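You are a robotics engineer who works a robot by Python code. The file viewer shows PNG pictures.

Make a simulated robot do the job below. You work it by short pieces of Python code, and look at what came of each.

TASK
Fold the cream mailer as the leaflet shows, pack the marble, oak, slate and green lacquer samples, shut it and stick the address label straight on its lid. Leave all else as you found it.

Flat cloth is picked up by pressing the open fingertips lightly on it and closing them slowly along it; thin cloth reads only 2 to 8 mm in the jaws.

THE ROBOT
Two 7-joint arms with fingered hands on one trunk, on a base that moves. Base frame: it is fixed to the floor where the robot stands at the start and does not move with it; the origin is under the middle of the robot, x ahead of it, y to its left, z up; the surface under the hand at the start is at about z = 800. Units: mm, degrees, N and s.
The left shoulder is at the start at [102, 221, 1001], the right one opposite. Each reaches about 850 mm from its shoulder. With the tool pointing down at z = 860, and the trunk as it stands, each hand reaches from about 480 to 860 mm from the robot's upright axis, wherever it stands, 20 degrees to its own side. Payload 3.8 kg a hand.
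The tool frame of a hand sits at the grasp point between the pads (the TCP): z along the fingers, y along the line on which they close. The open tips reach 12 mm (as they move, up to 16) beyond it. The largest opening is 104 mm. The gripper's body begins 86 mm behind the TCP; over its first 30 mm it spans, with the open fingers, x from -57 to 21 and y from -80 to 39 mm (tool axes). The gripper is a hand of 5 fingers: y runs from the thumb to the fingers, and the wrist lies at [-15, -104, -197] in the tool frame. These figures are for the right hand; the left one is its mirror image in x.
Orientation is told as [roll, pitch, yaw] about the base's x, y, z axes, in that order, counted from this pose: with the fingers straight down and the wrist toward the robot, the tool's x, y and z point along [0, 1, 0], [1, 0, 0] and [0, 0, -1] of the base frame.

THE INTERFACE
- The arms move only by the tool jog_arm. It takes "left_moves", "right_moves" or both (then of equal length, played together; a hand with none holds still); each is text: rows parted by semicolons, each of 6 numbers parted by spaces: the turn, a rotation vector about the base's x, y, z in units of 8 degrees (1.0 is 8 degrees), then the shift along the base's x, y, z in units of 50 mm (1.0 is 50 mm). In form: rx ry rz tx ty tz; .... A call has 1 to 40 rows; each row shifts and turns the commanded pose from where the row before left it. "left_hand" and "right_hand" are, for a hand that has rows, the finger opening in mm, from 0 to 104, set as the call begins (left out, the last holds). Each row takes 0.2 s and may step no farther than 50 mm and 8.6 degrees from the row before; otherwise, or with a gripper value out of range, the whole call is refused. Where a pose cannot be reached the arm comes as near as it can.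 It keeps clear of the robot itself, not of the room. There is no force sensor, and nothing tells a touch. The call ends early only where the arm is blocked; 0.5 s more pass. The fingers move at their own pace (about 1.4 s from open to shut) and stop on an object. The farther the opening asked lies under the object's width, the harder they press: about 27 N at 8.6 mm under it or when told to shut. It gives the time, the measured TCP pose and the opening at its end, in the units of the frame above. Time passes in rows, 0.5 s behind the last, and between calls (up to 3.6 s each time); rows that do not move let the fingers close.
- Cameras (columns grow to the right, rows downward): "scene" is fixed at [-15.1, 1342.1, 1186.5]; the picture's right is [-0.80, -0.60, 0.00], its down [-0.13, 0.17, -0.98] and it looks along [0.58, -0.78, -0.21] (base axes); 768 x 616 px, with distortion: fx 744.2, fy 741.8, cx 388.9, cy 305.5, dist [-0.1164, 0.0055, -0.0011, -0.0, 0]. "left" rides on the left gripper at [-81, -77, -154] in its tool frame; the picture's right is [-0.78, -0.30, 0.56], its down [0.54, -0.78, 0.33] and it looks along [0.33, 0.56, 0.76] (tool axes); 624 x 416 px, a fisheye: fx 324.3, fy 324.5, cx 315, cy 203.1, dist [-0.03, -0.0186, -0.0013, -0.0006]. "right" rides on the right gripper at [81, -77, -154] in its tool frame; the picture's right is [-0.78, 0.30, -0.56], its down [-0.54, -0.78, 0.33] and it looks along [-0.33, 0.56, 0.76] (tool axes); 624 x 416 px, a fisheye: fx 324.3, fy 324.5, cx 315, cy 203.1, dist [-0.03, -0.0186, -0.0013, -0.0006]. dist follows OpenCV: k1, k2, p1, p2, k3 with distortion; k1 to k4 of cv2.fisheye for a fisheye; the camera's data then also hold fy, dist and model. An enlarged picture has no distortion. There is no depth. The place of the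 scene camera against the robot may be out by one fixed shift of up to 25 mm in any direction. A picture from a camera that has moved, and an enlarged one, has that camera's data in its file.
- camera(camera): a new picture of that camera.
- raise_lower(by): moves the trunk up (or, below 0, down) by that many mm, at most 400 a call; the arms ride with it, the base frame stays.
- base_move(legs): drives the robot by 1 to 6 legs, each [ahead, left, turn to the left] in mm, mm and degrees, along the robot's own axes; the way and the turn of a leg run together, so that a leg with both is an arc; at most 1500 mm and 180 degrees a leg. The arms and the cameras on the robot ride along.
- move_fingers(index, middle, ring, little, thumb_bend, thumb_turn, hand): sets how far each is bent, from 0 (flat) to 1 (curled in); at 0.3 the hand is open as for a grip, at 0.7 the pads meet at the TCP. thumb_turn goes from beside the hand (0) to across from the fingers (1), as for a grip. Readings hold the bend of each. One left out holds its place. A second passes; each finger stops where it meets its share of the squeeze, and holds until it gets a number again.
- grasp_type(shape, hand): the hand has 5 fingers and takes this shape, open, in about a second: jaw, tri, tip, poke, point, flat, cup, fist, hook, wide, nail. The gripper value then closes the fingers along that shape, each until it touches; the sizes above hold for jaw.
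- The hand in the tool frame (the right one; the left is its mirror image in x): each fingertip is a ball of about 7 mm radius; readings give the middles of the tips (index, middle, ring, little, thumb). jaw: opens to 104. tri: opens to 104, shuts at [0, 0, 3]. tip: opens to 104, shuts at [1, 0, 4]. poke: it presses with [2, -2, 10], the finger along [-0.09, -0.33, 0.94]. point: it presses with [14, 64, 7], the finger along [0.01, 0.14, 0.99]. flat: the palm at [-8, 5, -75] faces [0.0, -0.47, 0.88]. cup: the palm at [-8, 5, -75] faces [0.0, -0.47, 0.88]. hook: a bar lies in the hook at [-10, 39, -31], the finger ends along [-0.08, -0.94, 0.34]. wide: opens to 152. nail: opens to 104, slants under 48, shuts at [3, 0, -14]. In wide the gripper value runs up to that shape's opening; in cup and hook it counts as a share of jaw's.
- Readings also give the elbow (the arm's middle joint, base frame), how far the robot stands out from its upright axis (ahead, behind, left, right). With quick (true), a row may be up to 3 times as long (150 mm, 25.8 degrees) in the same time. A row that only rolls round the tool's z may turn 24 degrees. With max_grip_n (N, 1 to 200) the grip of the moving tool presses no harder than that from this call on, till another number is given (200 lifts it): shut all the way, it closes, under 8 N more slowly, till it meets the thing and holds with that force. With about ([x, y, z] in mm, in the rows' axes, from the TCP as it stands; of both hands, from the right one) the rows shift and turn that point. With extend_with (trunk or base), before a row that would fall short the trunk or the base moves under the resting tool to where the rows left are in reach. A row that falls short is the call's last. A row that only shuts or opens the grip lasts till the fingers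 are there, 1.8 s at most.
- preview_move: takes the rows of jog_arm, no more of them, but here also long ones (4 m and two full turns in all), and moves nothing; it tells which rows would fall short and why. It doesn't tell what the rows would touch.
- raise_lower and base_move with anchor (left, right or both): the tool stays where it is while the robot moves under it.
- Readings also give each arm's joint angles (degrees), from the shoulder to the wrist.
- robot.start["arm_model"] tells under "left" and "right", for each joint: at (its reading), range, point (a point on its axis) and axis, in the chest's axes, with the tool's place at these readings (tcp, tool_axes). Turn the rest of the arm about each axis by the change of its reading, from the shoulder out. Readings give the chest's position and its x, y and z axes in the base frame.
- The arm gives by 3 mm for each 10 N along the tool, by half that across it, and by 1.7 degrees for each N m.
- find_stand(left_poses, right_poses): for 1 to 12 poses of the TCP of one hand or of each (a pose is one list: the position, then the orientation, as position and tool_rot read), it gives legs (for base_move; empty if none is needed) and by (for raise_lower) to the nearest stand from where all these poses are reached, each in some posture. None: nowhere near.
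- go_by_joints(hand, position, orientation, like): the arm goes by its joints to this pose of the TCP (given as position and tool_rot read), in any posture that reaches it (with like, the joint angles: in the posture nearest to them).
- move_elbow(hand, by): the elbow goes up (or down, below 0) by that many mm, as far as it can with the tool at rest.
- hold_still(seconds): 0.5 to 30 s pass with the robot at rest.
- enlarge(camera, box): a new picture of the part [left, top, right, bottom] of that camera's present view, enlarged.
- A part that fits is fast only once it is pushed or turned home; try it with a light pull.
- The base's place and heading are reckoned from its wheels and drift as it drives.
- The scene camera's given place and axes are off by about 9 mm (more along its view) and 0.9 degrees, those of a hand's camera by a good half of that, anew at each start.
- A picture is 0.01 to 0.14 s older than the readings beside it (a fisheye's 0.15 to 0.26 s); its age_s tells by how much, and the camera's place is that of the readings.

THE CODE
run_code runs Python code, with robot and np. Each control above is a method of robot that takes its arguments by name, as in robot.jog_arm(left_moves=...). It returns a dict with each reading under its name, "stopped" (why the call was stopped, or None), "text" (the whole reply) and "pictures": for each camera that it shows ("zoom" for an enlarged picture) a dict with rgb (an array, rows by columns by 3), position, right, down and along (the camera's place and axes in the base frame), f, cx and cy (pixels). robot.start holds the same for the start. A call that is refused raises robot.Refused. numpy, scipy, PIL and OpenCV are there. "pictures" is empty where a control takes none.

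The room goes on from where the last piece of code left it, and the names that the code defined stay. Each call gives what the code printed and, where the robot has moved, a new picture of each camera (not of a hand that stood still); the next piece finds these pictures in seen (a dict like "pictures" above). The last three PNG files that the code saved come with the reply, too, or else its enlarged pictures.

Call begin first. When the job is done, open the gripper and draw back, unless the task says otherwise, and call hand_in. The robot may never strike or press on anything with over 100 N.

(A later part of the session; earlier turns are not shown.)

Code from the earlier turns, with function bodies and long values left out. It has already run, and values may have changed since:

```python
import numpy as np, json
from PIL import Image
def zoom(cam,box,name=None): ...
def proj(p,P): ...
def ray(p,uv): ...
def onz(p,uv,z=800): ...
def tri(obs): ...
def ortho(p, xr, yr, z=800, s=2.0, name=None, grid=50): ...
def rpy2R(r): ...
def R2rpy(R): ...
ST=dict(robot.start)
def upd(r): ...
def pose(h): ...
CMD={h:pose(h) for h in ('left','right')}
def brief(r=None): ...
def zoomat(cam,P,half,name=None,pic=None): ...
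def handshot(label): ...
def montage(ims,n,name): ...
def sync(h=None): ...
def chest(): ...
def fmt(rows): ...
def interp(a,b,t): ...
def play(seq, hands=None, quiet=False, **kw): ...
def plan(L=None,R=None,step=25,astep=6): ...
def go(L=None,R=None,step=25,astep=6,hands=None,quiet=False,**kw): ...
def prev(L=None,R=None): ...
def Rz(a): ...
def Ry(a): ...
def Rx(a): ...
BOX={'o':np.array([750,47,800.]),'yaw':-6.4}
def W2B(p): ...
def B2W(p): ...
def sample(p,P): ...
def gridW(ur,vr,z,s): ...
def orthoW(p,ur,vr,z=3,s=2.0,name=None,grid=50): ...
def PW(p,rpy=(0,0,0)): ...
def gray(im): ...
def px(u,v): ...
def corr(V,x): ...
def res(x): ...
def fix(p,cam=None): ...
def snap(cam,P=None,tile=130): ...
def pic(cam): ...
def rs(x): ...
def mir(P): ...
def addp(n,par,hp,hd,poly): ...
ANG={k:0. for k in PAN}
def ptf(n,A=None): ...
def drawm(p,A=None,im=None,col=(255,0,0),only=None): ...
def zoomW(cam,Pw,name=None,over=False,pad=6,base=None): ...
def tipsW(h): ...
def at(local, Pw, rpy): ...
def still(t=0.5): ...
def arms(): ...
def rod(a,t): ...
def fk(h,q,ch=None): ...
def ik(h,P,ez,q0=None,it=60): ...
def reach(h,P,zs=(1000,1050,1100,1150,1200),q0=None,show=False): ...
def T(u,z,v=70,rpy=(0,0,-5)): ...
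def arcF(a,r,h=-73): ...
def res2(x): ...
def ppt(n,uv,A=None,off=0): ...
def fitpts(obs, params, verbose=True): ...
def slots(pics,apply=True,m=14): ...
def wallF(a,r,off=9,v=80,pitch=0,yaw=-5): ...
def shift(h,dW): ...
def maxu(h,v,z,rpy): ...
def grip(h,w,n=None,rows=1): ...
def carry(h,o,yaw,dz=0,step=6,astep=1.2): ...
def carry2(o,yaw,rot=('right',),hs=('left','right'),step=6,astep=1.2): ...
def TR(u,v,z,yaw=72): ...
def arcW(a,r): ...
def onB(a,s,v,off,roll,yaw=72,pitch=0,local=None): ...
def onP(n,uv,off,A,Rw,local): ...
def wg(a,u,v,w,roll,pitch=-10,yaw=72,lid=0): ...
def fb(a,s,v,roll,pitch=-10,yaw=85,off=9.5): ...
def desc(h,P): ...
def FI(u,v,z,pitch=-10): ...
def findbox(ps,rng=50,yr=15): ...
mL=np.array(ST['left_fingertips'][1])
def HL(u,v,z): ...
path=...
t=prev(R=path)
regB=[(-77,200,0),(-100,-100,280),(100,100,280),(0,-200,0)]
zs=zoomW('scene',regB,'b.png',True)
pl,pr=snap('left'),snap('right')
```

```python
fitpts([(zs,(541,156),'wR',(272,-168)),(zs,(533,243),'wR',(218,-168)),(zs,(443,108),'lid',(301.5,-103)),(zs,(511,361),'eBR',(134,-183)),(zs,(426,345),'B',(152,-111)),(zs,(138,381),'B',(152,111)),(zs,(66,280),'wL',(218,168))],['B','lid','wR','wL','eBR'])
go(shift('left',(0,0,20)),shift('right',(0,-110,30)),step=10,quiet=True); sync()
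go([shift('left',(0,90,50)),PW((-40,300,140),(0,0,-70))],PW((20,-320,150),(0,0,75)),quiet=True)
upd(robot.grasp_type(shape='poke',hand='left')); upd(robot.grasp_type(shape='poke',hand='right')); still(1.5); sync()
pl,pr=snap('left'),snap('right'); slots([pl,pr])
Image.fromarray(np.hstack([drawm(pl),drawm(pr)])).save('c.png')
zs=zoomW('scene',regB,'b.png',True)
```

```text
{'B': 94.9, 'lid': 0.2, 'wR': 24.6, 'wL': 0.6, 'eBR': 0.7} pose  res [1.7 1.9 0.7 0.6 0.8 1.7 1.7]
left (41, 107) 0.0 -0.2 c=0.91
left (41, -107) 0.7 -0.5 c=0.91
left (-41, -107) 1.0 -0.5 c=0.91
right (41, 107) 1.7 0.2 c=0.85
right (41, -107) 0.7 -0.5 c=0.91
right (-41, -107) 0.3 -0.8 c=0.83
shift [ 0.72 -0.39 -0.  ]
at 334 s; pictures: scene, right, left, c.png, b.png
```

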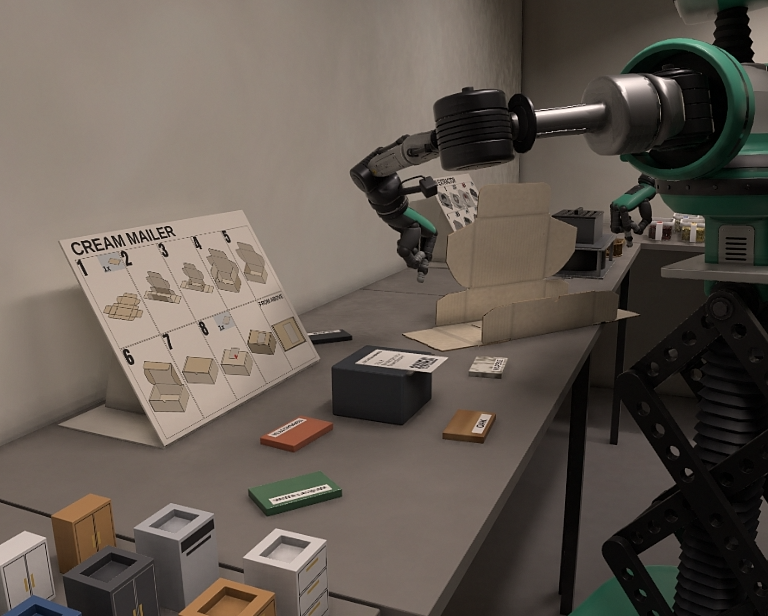

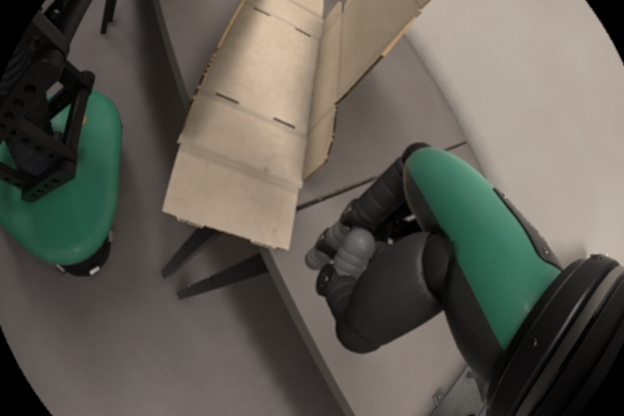

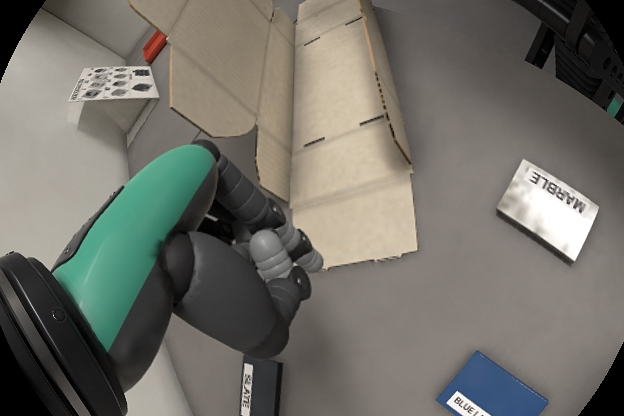

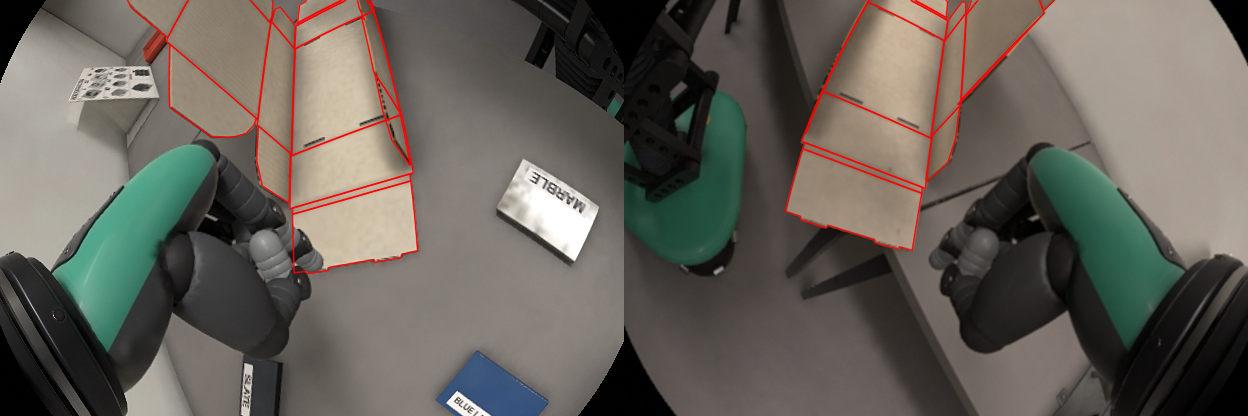

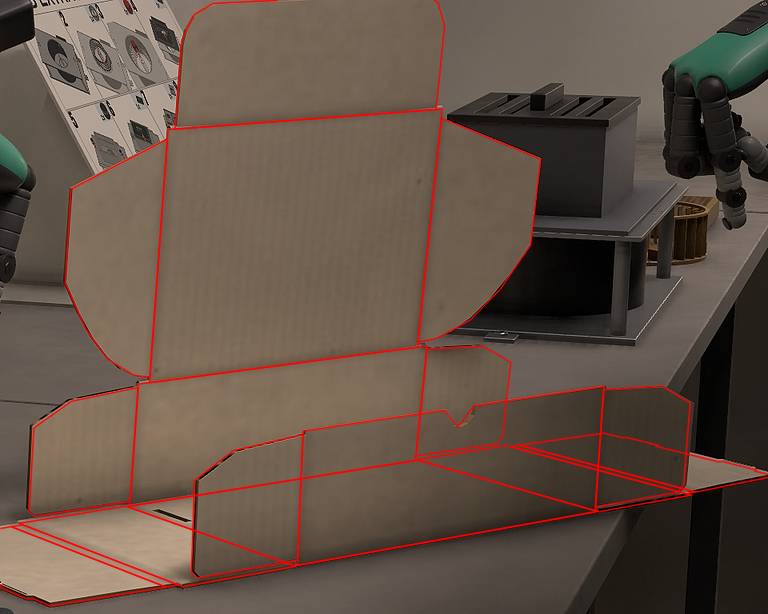

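```python
def shape(h,s,**f):
    upd(robot.grasp_type(shape=s,hand=h)); still(1.0)
    if f: upd(robot.move_fingers(hand=h,**f)); still(0.8)
    sync(h); print(h,s,ST[h+'_fingertips']); return np.array(ST[h+'_fingertips'])
def hold(h,u,v,yaw,w=80,z=8,zup=120):
    key=h[0].upper()
    go(**{key:[PW((u,v,zup),(0,0,yaw)),PW((u,v,22),(0,0,yaw))]},hands={h:w},step=20,quiet=True); still(); sync(h)
    go(**{key:PW((u,v,z),(0,0,yaw))},step=4,quiet=True); print('hold',h,np.round(B2W(pose(h)[0]),1))
shape('left','jaw'); iP=shape('right','point',index=0.0)[0]
go(PW((-30,150,140),(0,0,-75)),quiet=True)
hold('left',-15,35,-75)
def earP(h,name,a,r=50,z=30,yaw=85,pitch=-5,off=9.5):
    fb_=1 if name[1]=='B' else -1; sg=1 if name[2]=='L' else -1; ar=np.radians(a)
    d=np.array([-fb_*np.sin(ar),sg*np.cos(ar)]); n=np.array([fb_*np.cos(ar),sg*np.sin(ar)])
    p=np.array([77*fb_,111*sg])+r*d+off*n
    return at(IP[h],(p[0],p[1],z),(0,pitch,-sg*yaw))
IP={'right':iP}
path=[earP('right','eBR',-12,105,z=60),earP('right','eBR',-12,52)]+[earP('right','eBR',a) for a in range(0,136,15)]
t=prev(R=path)
if 'every row' in t:
    go(R=path[:2],step=15,quiet=True); go(R=path[2:9],step=6)
    ANG.update(eBR=90,B=91)
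    pl,pr=snap('left'),snap('right')
    Image.fromarray(np.hstack([drawm(pl),drawm(pr)])).save('c.png')
```

```text
left jaw [[-6.3, 56.0, 3.5], [10.6, 58.7, 4.1], [27.5, 59.9, 0.2], [44.1, 56.9, -17.9], [-0.4, -60.4, 1.4]]
right point [[11.3, 85.9, -13.7], [-10.3, -7.0, -57.2], [-25.4, -8.9, -63.5], [-37.3, -9.5, -67.2], [18.0, 31.1, -27.3]]
hold left [-14.6  34.1  13.6]
PREV 15 every row is in reach
right fingertips at the last pose, as now bent (base frame): [[642.0, -99.0, 842.0], [611.0, -203.0, 866.0], [623.0, -212.0, 871.0], [633.0, -219.0, 875.0], [606.0, -154.0, 838.0]]
t=355.7 stop=None
 l p=[638.6, 20.7, 814.4] rot=[0.4, -0.8, -98.2] w=77.8 err=[0.6 0.6 6.4] aerr=[-0.8 -0.3  0. ]
 r p=[586.5, -224.4, 809.9] rot=[0.1, -5.7, 61.1] w=50.8 err=[ 1.  -5.3  1. ] aerr=[ 0.7 -0.2 -0.7]
at 356 s; pictures: scene, right, left, c.png
```

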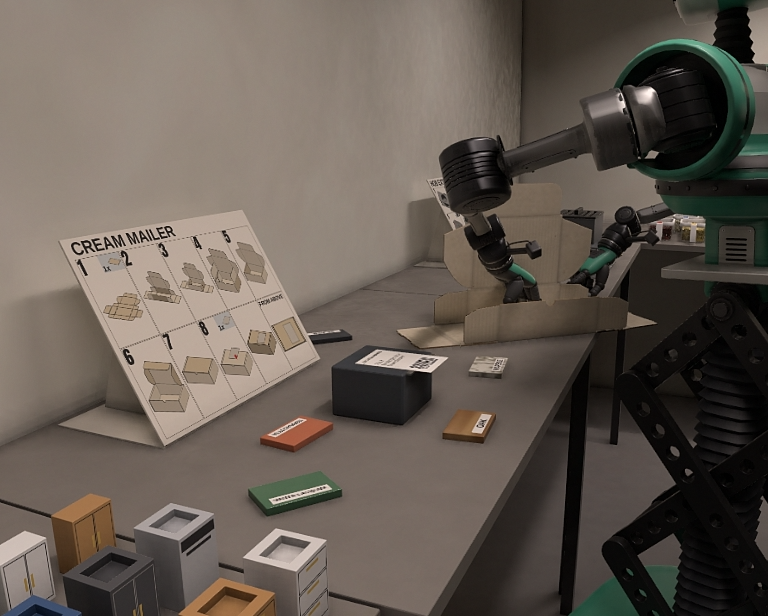

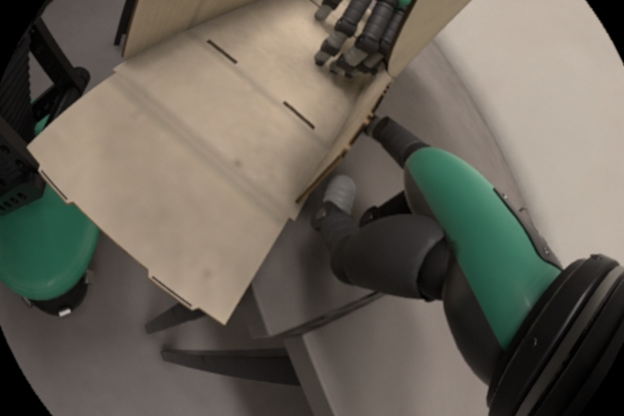

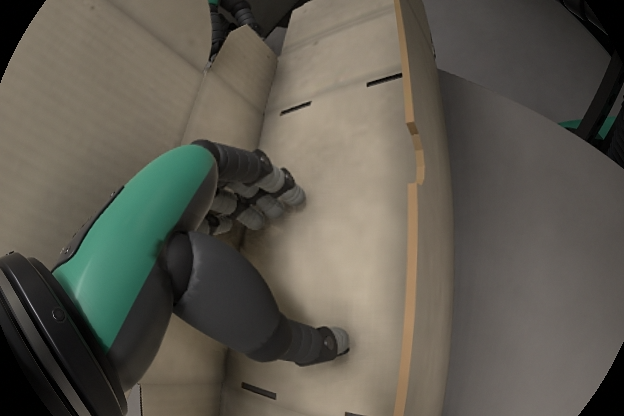

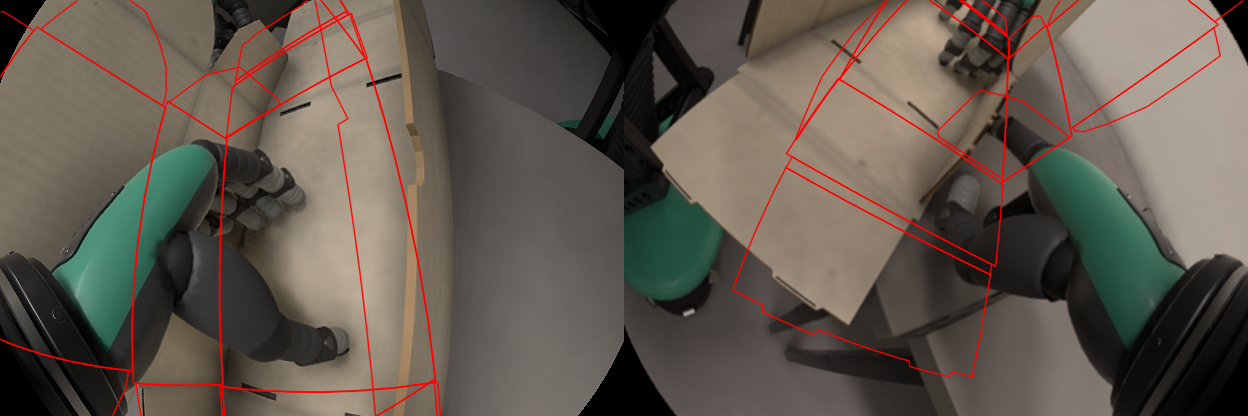

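```python
ANG.update(eBR=0,B=98)
findbox([pl,pr],50,22); slots([pl,pr]); print(BOX)
zoomW('right',[(77,-111,0),(77,-190,0),(77,-183,70),(50,-111,70)],'a.png',True)
zoomW('left',[(77,-111,0),(77,-190,0),(77,-183,70),(50,-111,70)],'b.png',True)
zoomW('right',[(77,-150,0),(77,-190,0),(77,-183,20)],'c.png')
print(tipsW('right'),tipsW('left'))
```

```text
found [753.3 -23.   15.  -12.2]
left (41, 107) -1.0 2.5 c=0.75
left (41, -107) -2.3 1.5 c=0.90
left (-41, -107) 0.3 2.2 c=0.86
right (41, -107) -2.3 -1.5 c=0.90
right (-41, -107) -1.0 -1.5 c=0.90
shift [-1.26  0.63 -0.01]
{'o': array([622.1544834 ,   6.10611268, 800.        ]), 'yaw': np.float64(-35.41400547473212)}
[[  78.33918541 -117.27421468   44.49741076]
 [ 116.2830323  -219.90360261   66.10396567]
 [ 131.58162035 -220.68679547   72.15787453]
 [ 143.52038033 -220.29229615   75.75931597]
 [  83.47666344 -182.50756602   40.18508048]] [[ 22.09140894 -22.78510957  10.72323972]
 [ 37.85114725 -16.0344768   10.45941099]
 [ 51.30459162  -8.81427929  15.36283658]
 [ 63.61828715  -1.92343197  29.45606635]
 [-16.79995282  63.95742435  11.93352516]]
at 356 s; pictures: a.png, b.png, c.png
```

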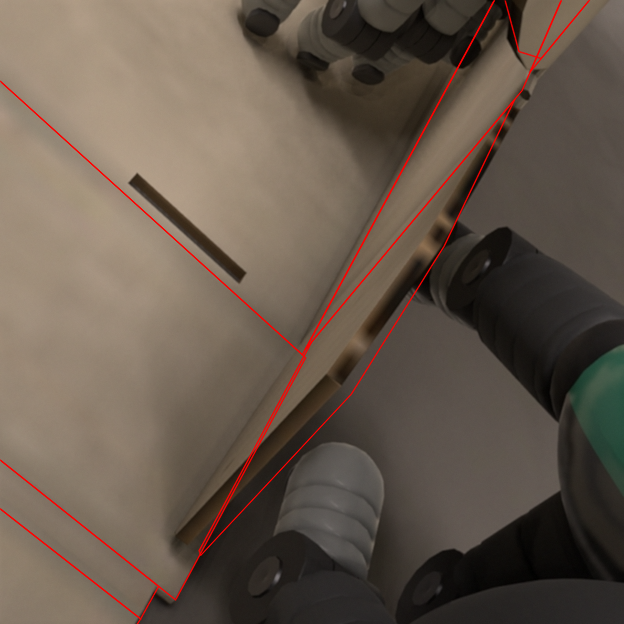

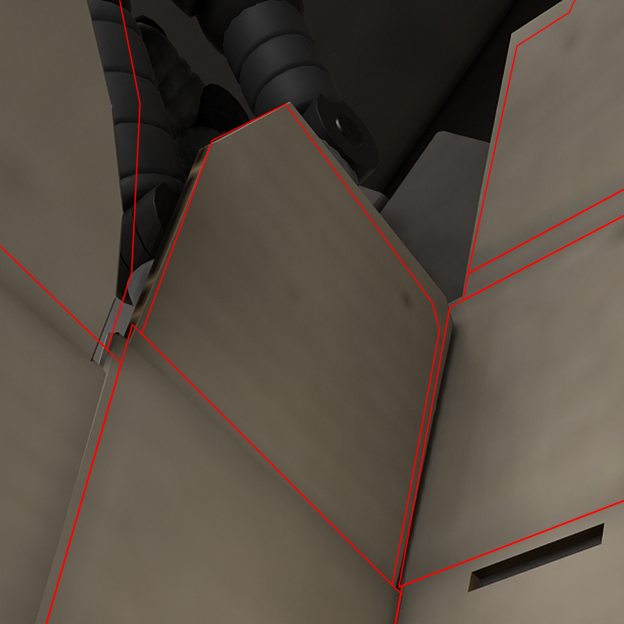

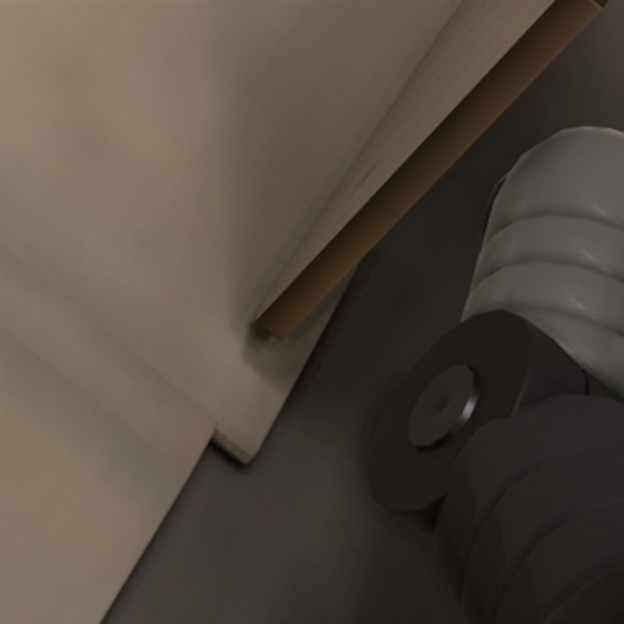

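```python
go(R=[shift('right',(25,-15,0)),shift('right',(35,-90,20))],step=12,quiet=True); sync('right')
IP['right']=np.array(ST['right_fingertips'][0]); print(ST['right_fingertips'])
go(shift('left',(0,0,25)),step=6,quiet=True); sync('left')
pl,pr=snap('left'),snap('right'); slots([pl,pr])
path=[PW((-5,20,45),(0,0,-60)),PW((0,0,45),(0,0,-25)),PW((0,-15,40),(0,0,0))]
t=prev(L=path)
if 'every row' in t:
    go(path,quiet=True); still(); sync('left')
    go(PW((18,-15,20),(0,0,0)),step=6,quiet=True)
pl,pr=snap('left'),snap('right'); slots([pl,pr]); ANG.update(B=92); print(BOX,tipsW('left'))
Image.fromarray(np.hstack([drawm(pl),drawm(pr)])).save('c.png')
zoomW('right',[(77,-111,0),(0,-111,0),(77,0,120),(77,-183,70)],'a.png',True)
zs=zoomW('scene',regB,'b.png',True)
```

```text
[[12.8, 96.0, -24.9], [-10.3, -7.0, -57.2], [-25.4, -8.9, -63.5], [-37.3, -9.5, -67.2], [18.0, 31.1, -27.3]]
left (41, 107) 1.3 1.2 c=0.84
left (41, -107) -0.3 -1.2 c=0.92
left (-41, -107) -0.3 -0.8 c=0.93
right (41, -107) 0.7 0.2 c=0.91
right (-41, -107) 0.3 0.2 c=0.87
shift [ 0.58 -0.07 -0.22]
PREV 6 every row is in reach
left fingertips at the last pose, as now bent (base frame): [[649.0, -38.0, 837.0], [659.0, -24.0, 837.0], [669.0, -12.0, 841.0], [679.0, 0.0, 856.0], [576.0, 22.0, 838.0]]
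left (41, -107) 2.7 0.5 c=0.94
left (-41, -107) 3.3 0.5 c=0.89
right (41, -107) 3.7 0.2 c=0.96
right (-41, -107) 3.7 -0.2 c=0.87
shift [3.12 0.25 0.12]
{'o': array([625.26799573,   4.09982971, 800.        ]), 'yaw': np.float64(-35.52077163514085)} [[ 61.11168032 -21.36237904  15.55609068]
 [ 60.78951336  -5.36083828  15.63916784]
 [ 62.26147645  11.00891955  20.12741396]
 [ 63.5119729   27.02059015  35.91356812]
 [-33.5666681  -16.20830383  16.81539575]]
at 365 s; pictures: scene, right, left, c.png, a.png, b.png
```

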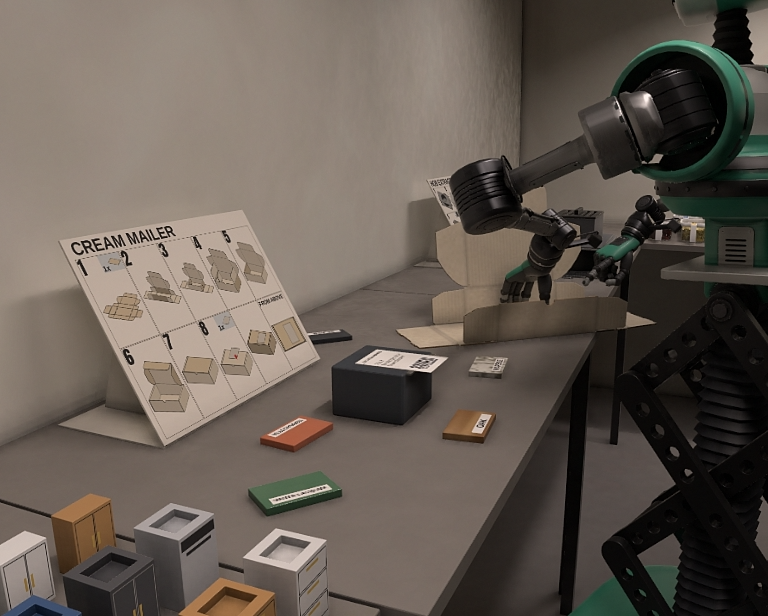

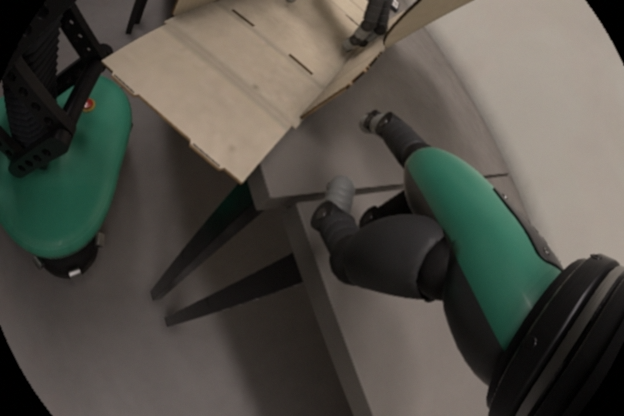

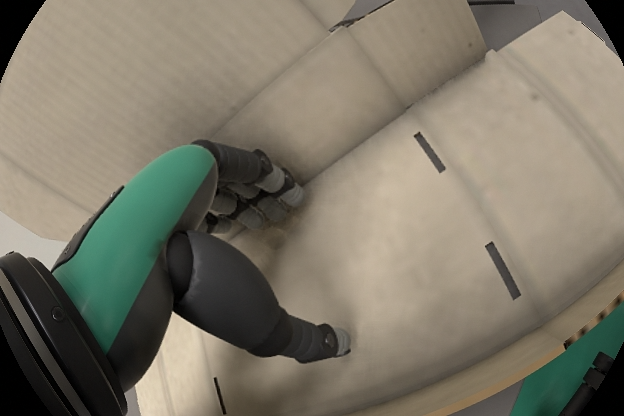

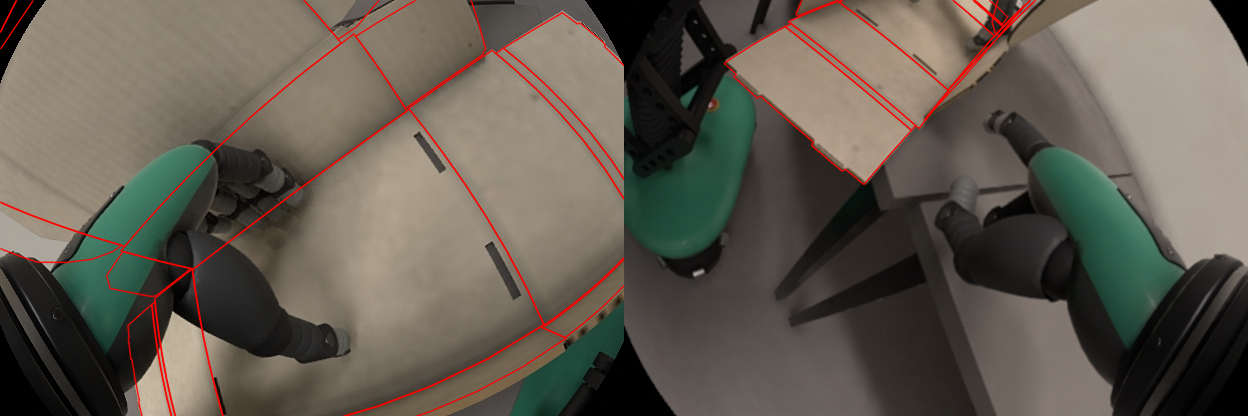

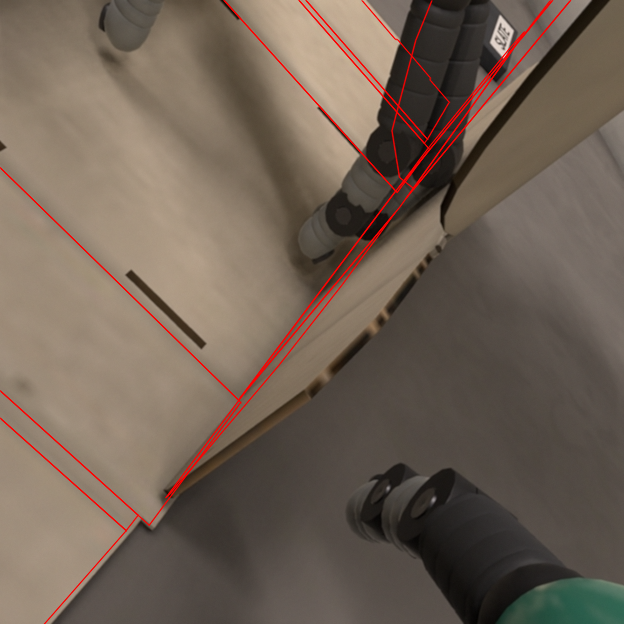

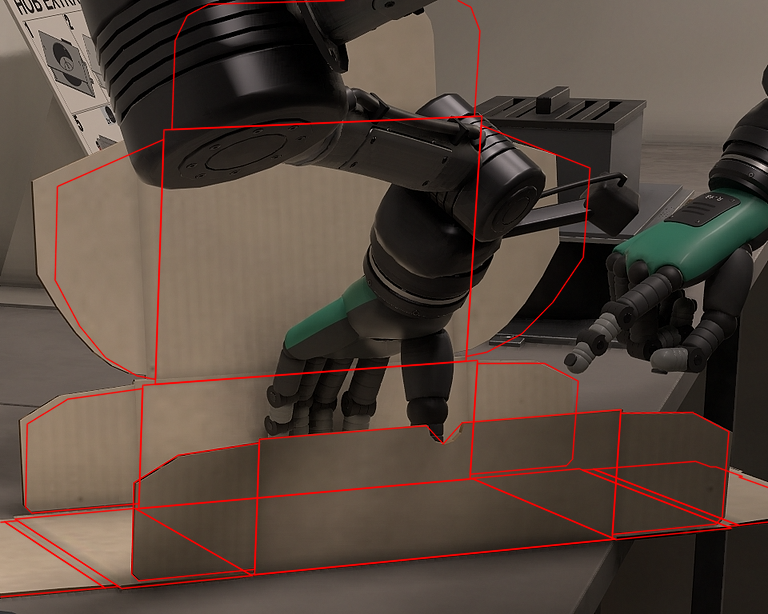

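```python
fitpts([(zs,(33,180),'wL',(272,168)),(zs,(36,272),'wL',(218,168)),(zs,(20,421),'eBL',(134,183)),(zs,(133,380),'B',(152,111))],['B','lid'])
go(PW((11,-15,20),(0,0,0)),step=4,quiet=True)
go(PW((11,-15,7),(0,0,0)),step=4,quiet=True); print(tipsW('left'))
pl,pr=snap('left'),snap('right'); slots([pl,pr])
path=[earP('right','eBR',-22,100,z=45),earP('right','eBR',-18,62,z=24)]+[earP('right','eBR',a,60,z=24) for a in range(0,136,15)]
t=prev(R=path)
if 'every row' in t:
    go(R=path[:2],step=15,quiet=True); go(R=path[2:6],step=6)
    ANG.update(eBR=45,B=86,lid=0)
    pl,pr=snap('left'),snap('right'); slots([pl,pr])
    Image.fromarray(np.hstack([drawm(pl),drawm(pr)])).save('c.png')
```

```text
{'B': 81.1, 'lid': -0.2} pose  res [1.1 1.9 0.1 1. ]
[[ 60.76602201 -19.71082924  11.58506367]
 [ 60.40743845  -4.01403473  12.46373313]
 [ 61.82738022  12.66252672  16.16320113]
 [ 62.93969386  28.67670029  31.95715576]
 [-34.53020804 -14.4221986   12.57951045]]
left (-41, 107) -0.3 2.2 c=0.77
left (41, -107) -2.0 0.5 c=0.95
left (-41, -107) -2.0 0.5 c=0.89
right (41, -107) -0.7 -2.2 c=0.95
right (-41, -107) -0.3 -1.8 c=0.89
shift [-0.69 -0.22 -0.34]
PREV 12 every row is in reach
right fingertips at the last pose, as now bent (base frame): [[605.0, -74.0, 824.0], [552.0, -168.0, 848.0], [562.0, -180.0, 853.0], [570.0, -189.0, 856.0], [558.0, -119.0, 820.0]]
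t=372.6 stop=None
 l p=[627.8, -15.3, 814.6] rot=[0.5, -0.8, -35.7] w=79.2 err=[ 2.3 -0.8  7.6] aerr=[-0.1 -0.9 -0.2]
 r p=[512.9, -230.5, 790.9] rot=[-0.2, -5.0, 49.0] w=51.6 err=[ 0.1 -1.8  0.1] aerr=[-0.1 -0.2 -0.2]
left (-41, 107) 0.7 -0.2 c=0.78
left (41, -107) -0.3 0.5 c=0.87
left (-41, -107) 0.0 0.5 c=0.89
right (-41, -107) 0.0 -0.2 c=0.91
shift [ 0.22  0.12 -0.14]
at 373 s; pictures: scene, right, left, c.png
```

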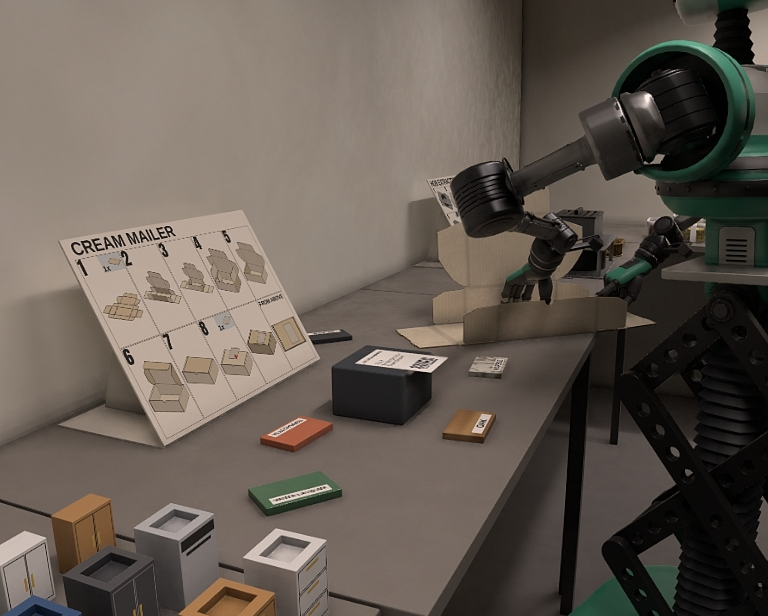

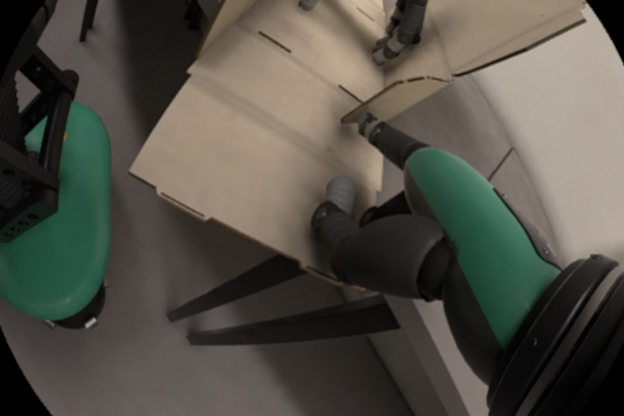

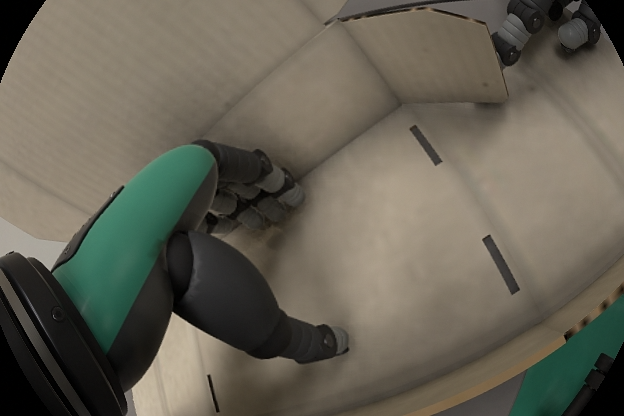

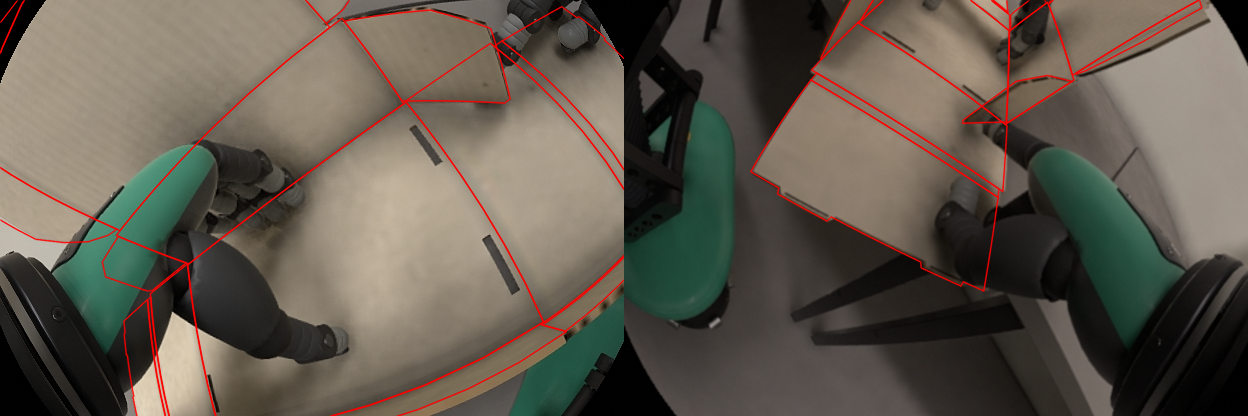

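```python
path=[earP('right','eBR',a,58,z=24) for a in range(60,136,15)]
go(R=path,step=6); still(0.5)
ANG.update(eBR=135); a=drawm(snap('left'))
go(R=[earP('right','eBR',a_,58,z=24) for a_ in (115,95,70)]+[earP('right','eBR',60,58,z=30,off=40)],step=10,quiet=True); still(1)
ANG.update(eBR=90)
pl,pr=snap('left'),snap('right'); slots([pl,pr])
Image.fromarray(np.hstack([a,drawm(pl)])).save('c.png')
```

```text
t=376.7 stop=None
 l p=[628.2, -15.5, 814.2] rot=[0.4, -1.0, -35.8] w=78.1 err=[ 2.7 -1.   7.2] aerr=[-0.3 -1.  -0.3]
 r p=[553.1, -154.8, 790.1] rot=[-0.1, -5.2, 49.2] w=46.0 err=[ 1.3 -0.9 -0.7] aerr=[ 0.1 -0.2  0.2]
left (-41, 107) 0.3 -0.5 c=0.76
left (41, -107) -0.3 0.8 c=0.76
left (-41, -107) 0.0 0.2 c=0.90
right (41, -107) 2.3 2.5 c=0.85
right (-41, -107) 1.7 1.2 c=0.90
shift [0.46 0.88 0.3 ]
at 382 s; pictures: scene, right, c.png
```

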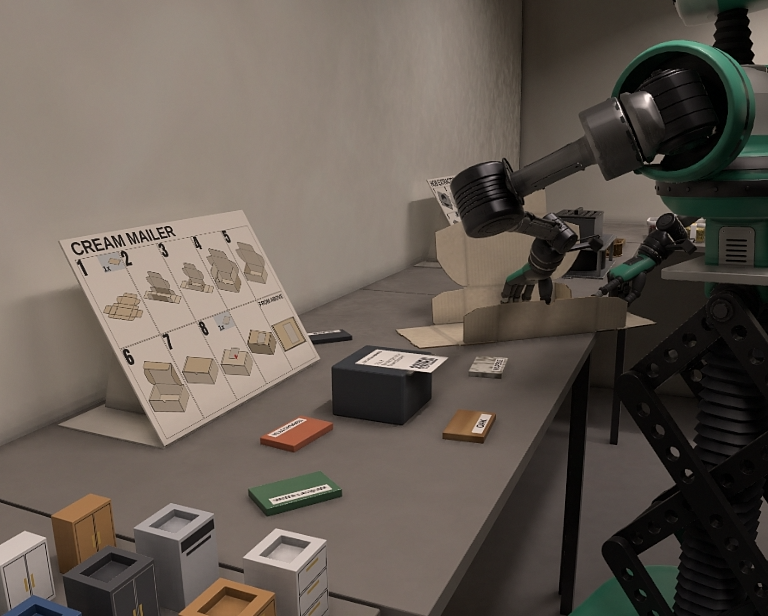

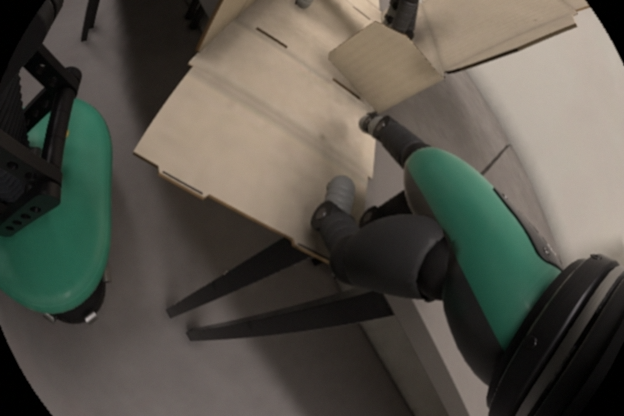

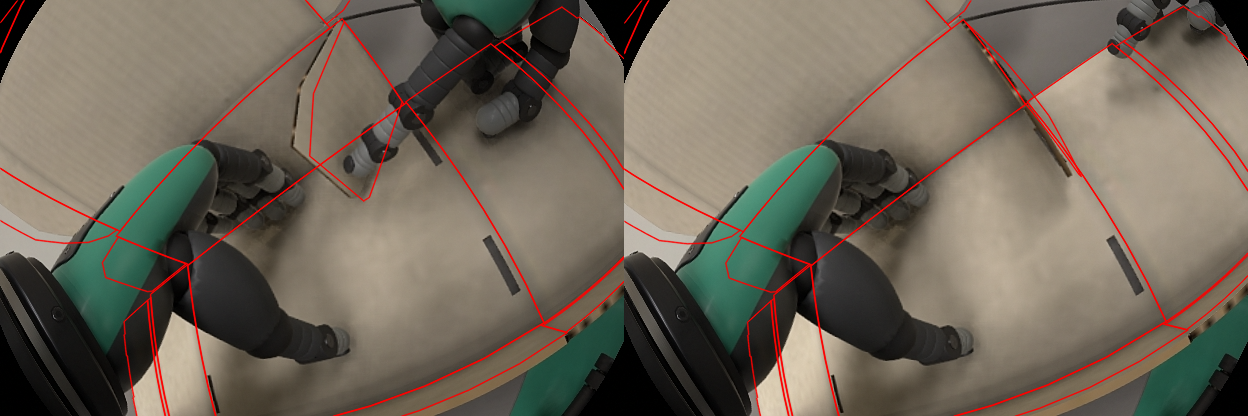

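```python
ANG.update(eBR=94,F=86)
zs=zoomW('scene',regB,'b.png',True)
pre=[earP('right','eBR',60,58,z=30,off=90),at(IP['right'],(-40,-235,30),(0,-5,95)),at(IP['right'],(-95,-225,26),(0,-5,95)),earP('right','eFR',-10,62,z=24,yaw=92)]
path=[earP('right','eFR',a,60,z=24,yaw=90) for a in range(0,136,15)]
for P in pre[2:]: desc('right',P)
t=prev(R=pre+path)
```

```text
e0 j1/8 wrist [ 332. -321.  980.] W [ -49. -436.  180.] camW [-147. -414.  140.] tips [[-93.0, -224.0, 26.0], [-63.0, -328.0, 49.0], [-95.0, -290.0, 23.0]]
e0 j1/12 wrist [ 351. -271.  978.] W [ -62. -384.  178.] camW [-159. -356.  138.] tips [[-96.0, -169.0, 24.0], [-70.0, -275.0, 47.0], [-100.0, -235.0, 21.0]]
PREV 15 every row is in reach
right fingertips at the last pose, as now bent (base frame): [[561.0, -42.0, 823.0], [517.0, -140.0, 848.0], [528.0, -151.0, 853.0], [537.0, -159.0, 857.0], [518.0, -91.0, 820.0]]
at 382 s; pictures: scene, b.png
```

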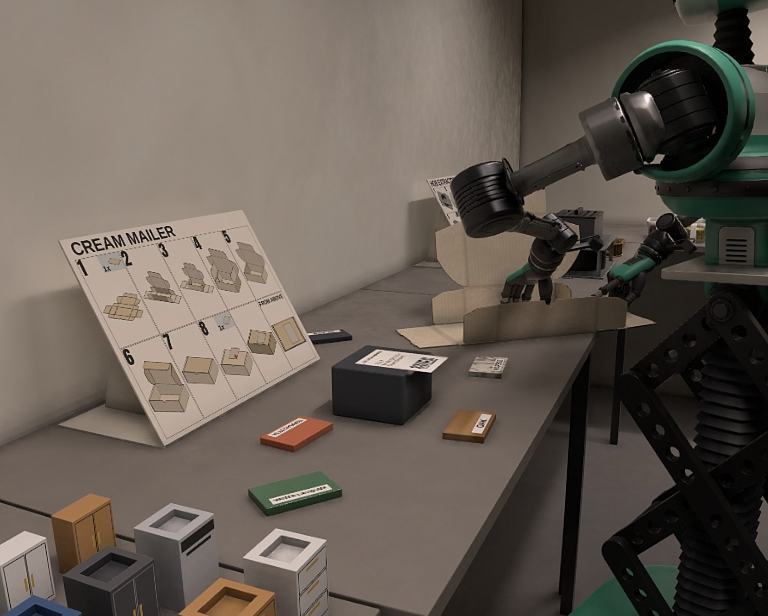

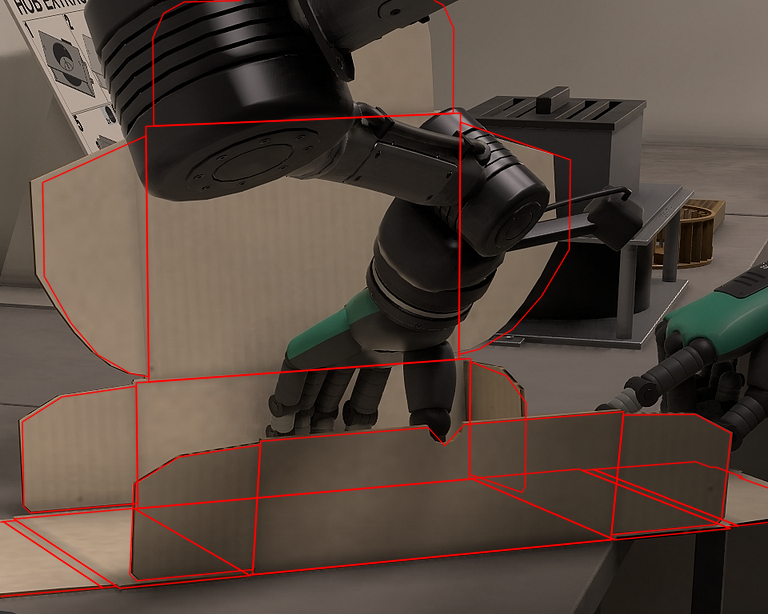

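```python
r=go(R=pre,step=15)
if not r['stopped']:
    go(R=path[:4],step=6)
    pl=snap('left'); slots([pl]); ANG['eFR']=45; a=drawm(pl)
    path=[earP('right','eFR',a_,58,z=24,yaw=90) for a_ in (60,75,90,105,120,131)]
    go(R=path,step=6); still(0.5); ANG['eFR']=135; b=drawm(snap('left'))
    go(R=[earP('right','eFR',a_,58,z=24,yaw=90) for a_ in (110,90,70)]+[at(IP['right'],(-10,-190,45),(0,-5,90))],step=10,quiet=True); still(1)
    ANG.update(eFR=90)
    pl,pr=snap('left'),snap('right'); slots([pl,pr])
    montage([a,b,drawm(pl),drawm(pr)],2,'c.png')
```

```text
t=386.1 stop=None
 l p=[627.3, -15.4, 814.2] rot=[0.3, -0.6, -35.7] w=80.0 err=[ 1.8 -0.9  7.2] aerr=[-0.1 -0.7 -0.2]
 r p=[405.8, -163.0, 790.7] rot=[-0.1, -5.0, 56.1] w=50.9 err=[-0.4 -1.1 -0.1] aerr=[-0.1 -0.1 -0.2]
t=388.7 stop=None
 l p=[627.3, -15.3, 814.3] rot=[0.3, -0.8, -35.7] w=79.2 err=[ 1.8 -0.8  7.3] aerr=[-0.2 -0.8 -0.2]
 r p=[454.9, -187.0, 790.4] rot=[-0.2, -5.0, 54.5] w=53.2 err=[ 0.3 -2.4 -0.4] aerr=[-0.1 -0.2  0.2]
left (-41, 107) 0.7 -0.8 c=0.75
left (41, -107) -1.3 0.2 c=0.76
shift [-0.33 -0.33 -0.38]
t=393.3 stop=None
 l p=[627.2, -15.6, 814.3] rot=[0.4, -0.7, -35.8] w=80.1 err=[ 1.7 -1.1  7.3] aerr=[-0.1 -0.8 -0.3]
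 r p=[512.2, -129.6, 790.1] rot=[-0.1, -5.1, 53.9] w=48.6 err=[ 0.6 -2.3 -0.7] aerr=[ 0.  -0.1 -0. ]
right (41, 107) 1.0 3.8 c=0.77
right (-41, -107) 2.3 1.8 c=0.88
shift [1.67 2.83 0.49]
at 399 s; pictures: scene, right, c.png
```

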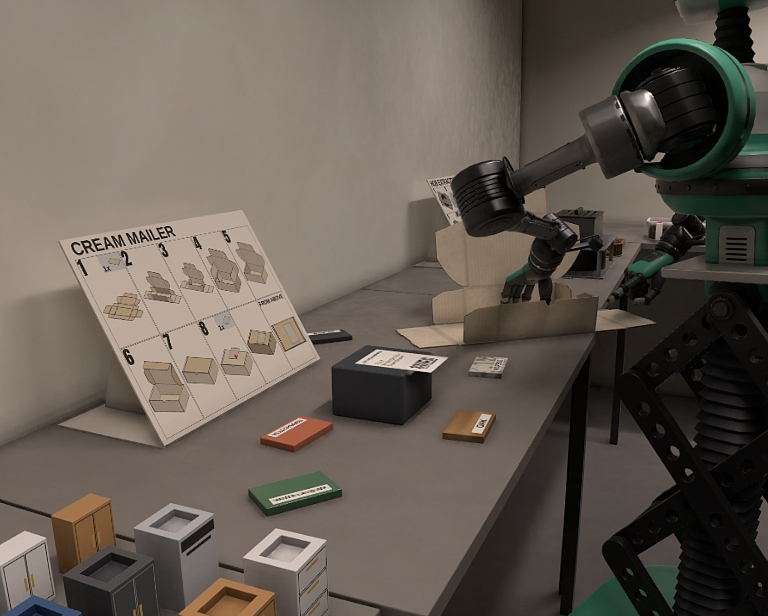

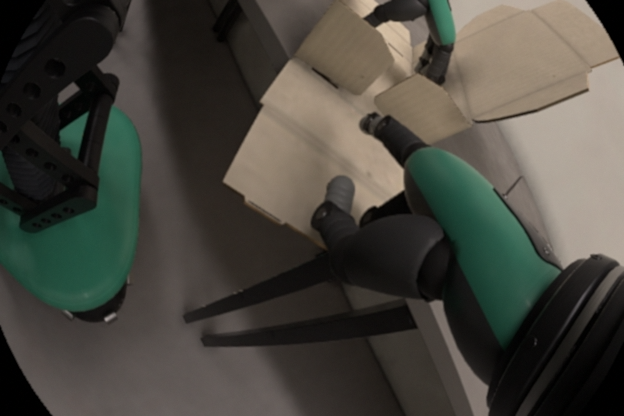

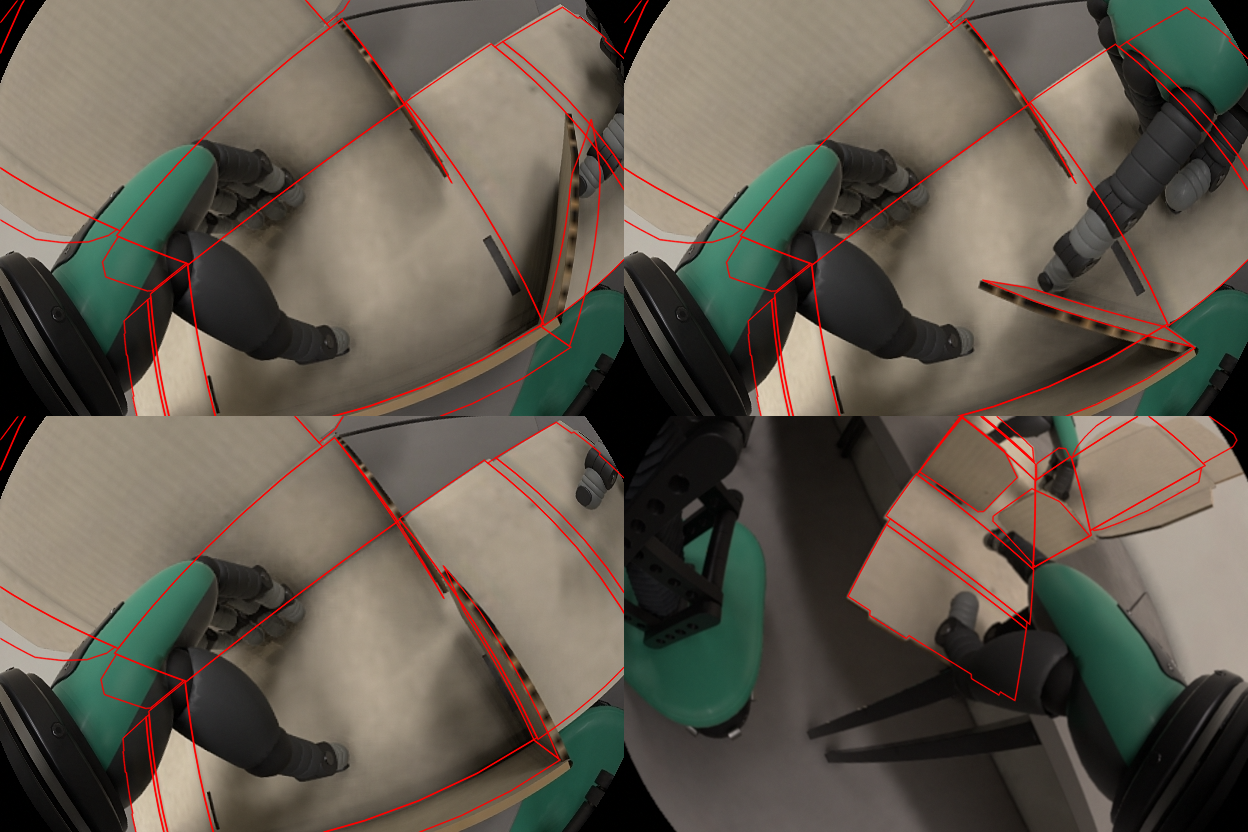

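```python
BOX.update(o=W2B([-1.5,-2.2,0]),yaw=BOX['yaw']-0.4); ANG.update(eFR=90,F=85,B=81)
def RI(u,v,z,pitch=-5,yaw=90): return at(IP['right'],(u,v,z),(0,pitch,yaw))
def flapP(sd,S,phi,d,u=-10,off=-9.5):
    A=dict(ANG); A.update({'S'+sd:S,'p'+sd:phi/2,'i'+sd:phi/2}); sg=1 if sd=='L' else -1
    return ppt('i'+sd,(u,sg*(197+d)),A,off)
path=[RI(-15,-295,45),RI(-15,-295,-22),RI(-15,-245,-22)]+[RI(*flapP('R',S,ph,45,-15)) for S,ph in ((3,2),(12,8),(22,14),(32,20),(42,25),(48,28))]
t=prev(R=path)
if 'every row' in t:
    go(R=path[:3],step=15,quiet=True); go(R=path[3:],step=7)
    ANG.update(SR=48,pR=14,iR=14)
    a=zoomW('scene',[(-77,0,0),(-77,-280,150),(77,-280,150),(77,0,150)],'a.png',True)
    go(R=[shift('right',(0,-40,-25)),RI(-15,-310,70)],step=12,quiet=True); still(1)
    ANG.update(SR=18,pR=2,iR=2)
    a=zoomW('scene',[(-77,0,0),(-77,-280,150),(77,-280,150),(77,0,150)],'b.png',True)
```

```text
PREV 11 every row is in reach
right fingertips at the last pose, as now bent (base frame): [[506.0, -140.0, 905.0], [461.0, -238.0, 930.0], [472.0, -249.0, 935.0], [481.0, -257.0, 939.0], [462.0, -189.0, 903.0]]
t=408.5 stop=None
 l p=[626.8, -15.5, 814.0] rot=[0.2, -0.8, -35.8] w=79.1 err=[ 1.3 -1.   7. ] aerr=[-0.3 -0.8 -0.3]
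 r p=[459.0, -223.2, 873.9] rot=[-0.2, -5.1, 53.9] w=46.8 err=[ 0.2 -2.   0.7] aerr=[-0.  -0.2 -0.1]
at 413 s; pictures: scene, right, a.png, b.png
```

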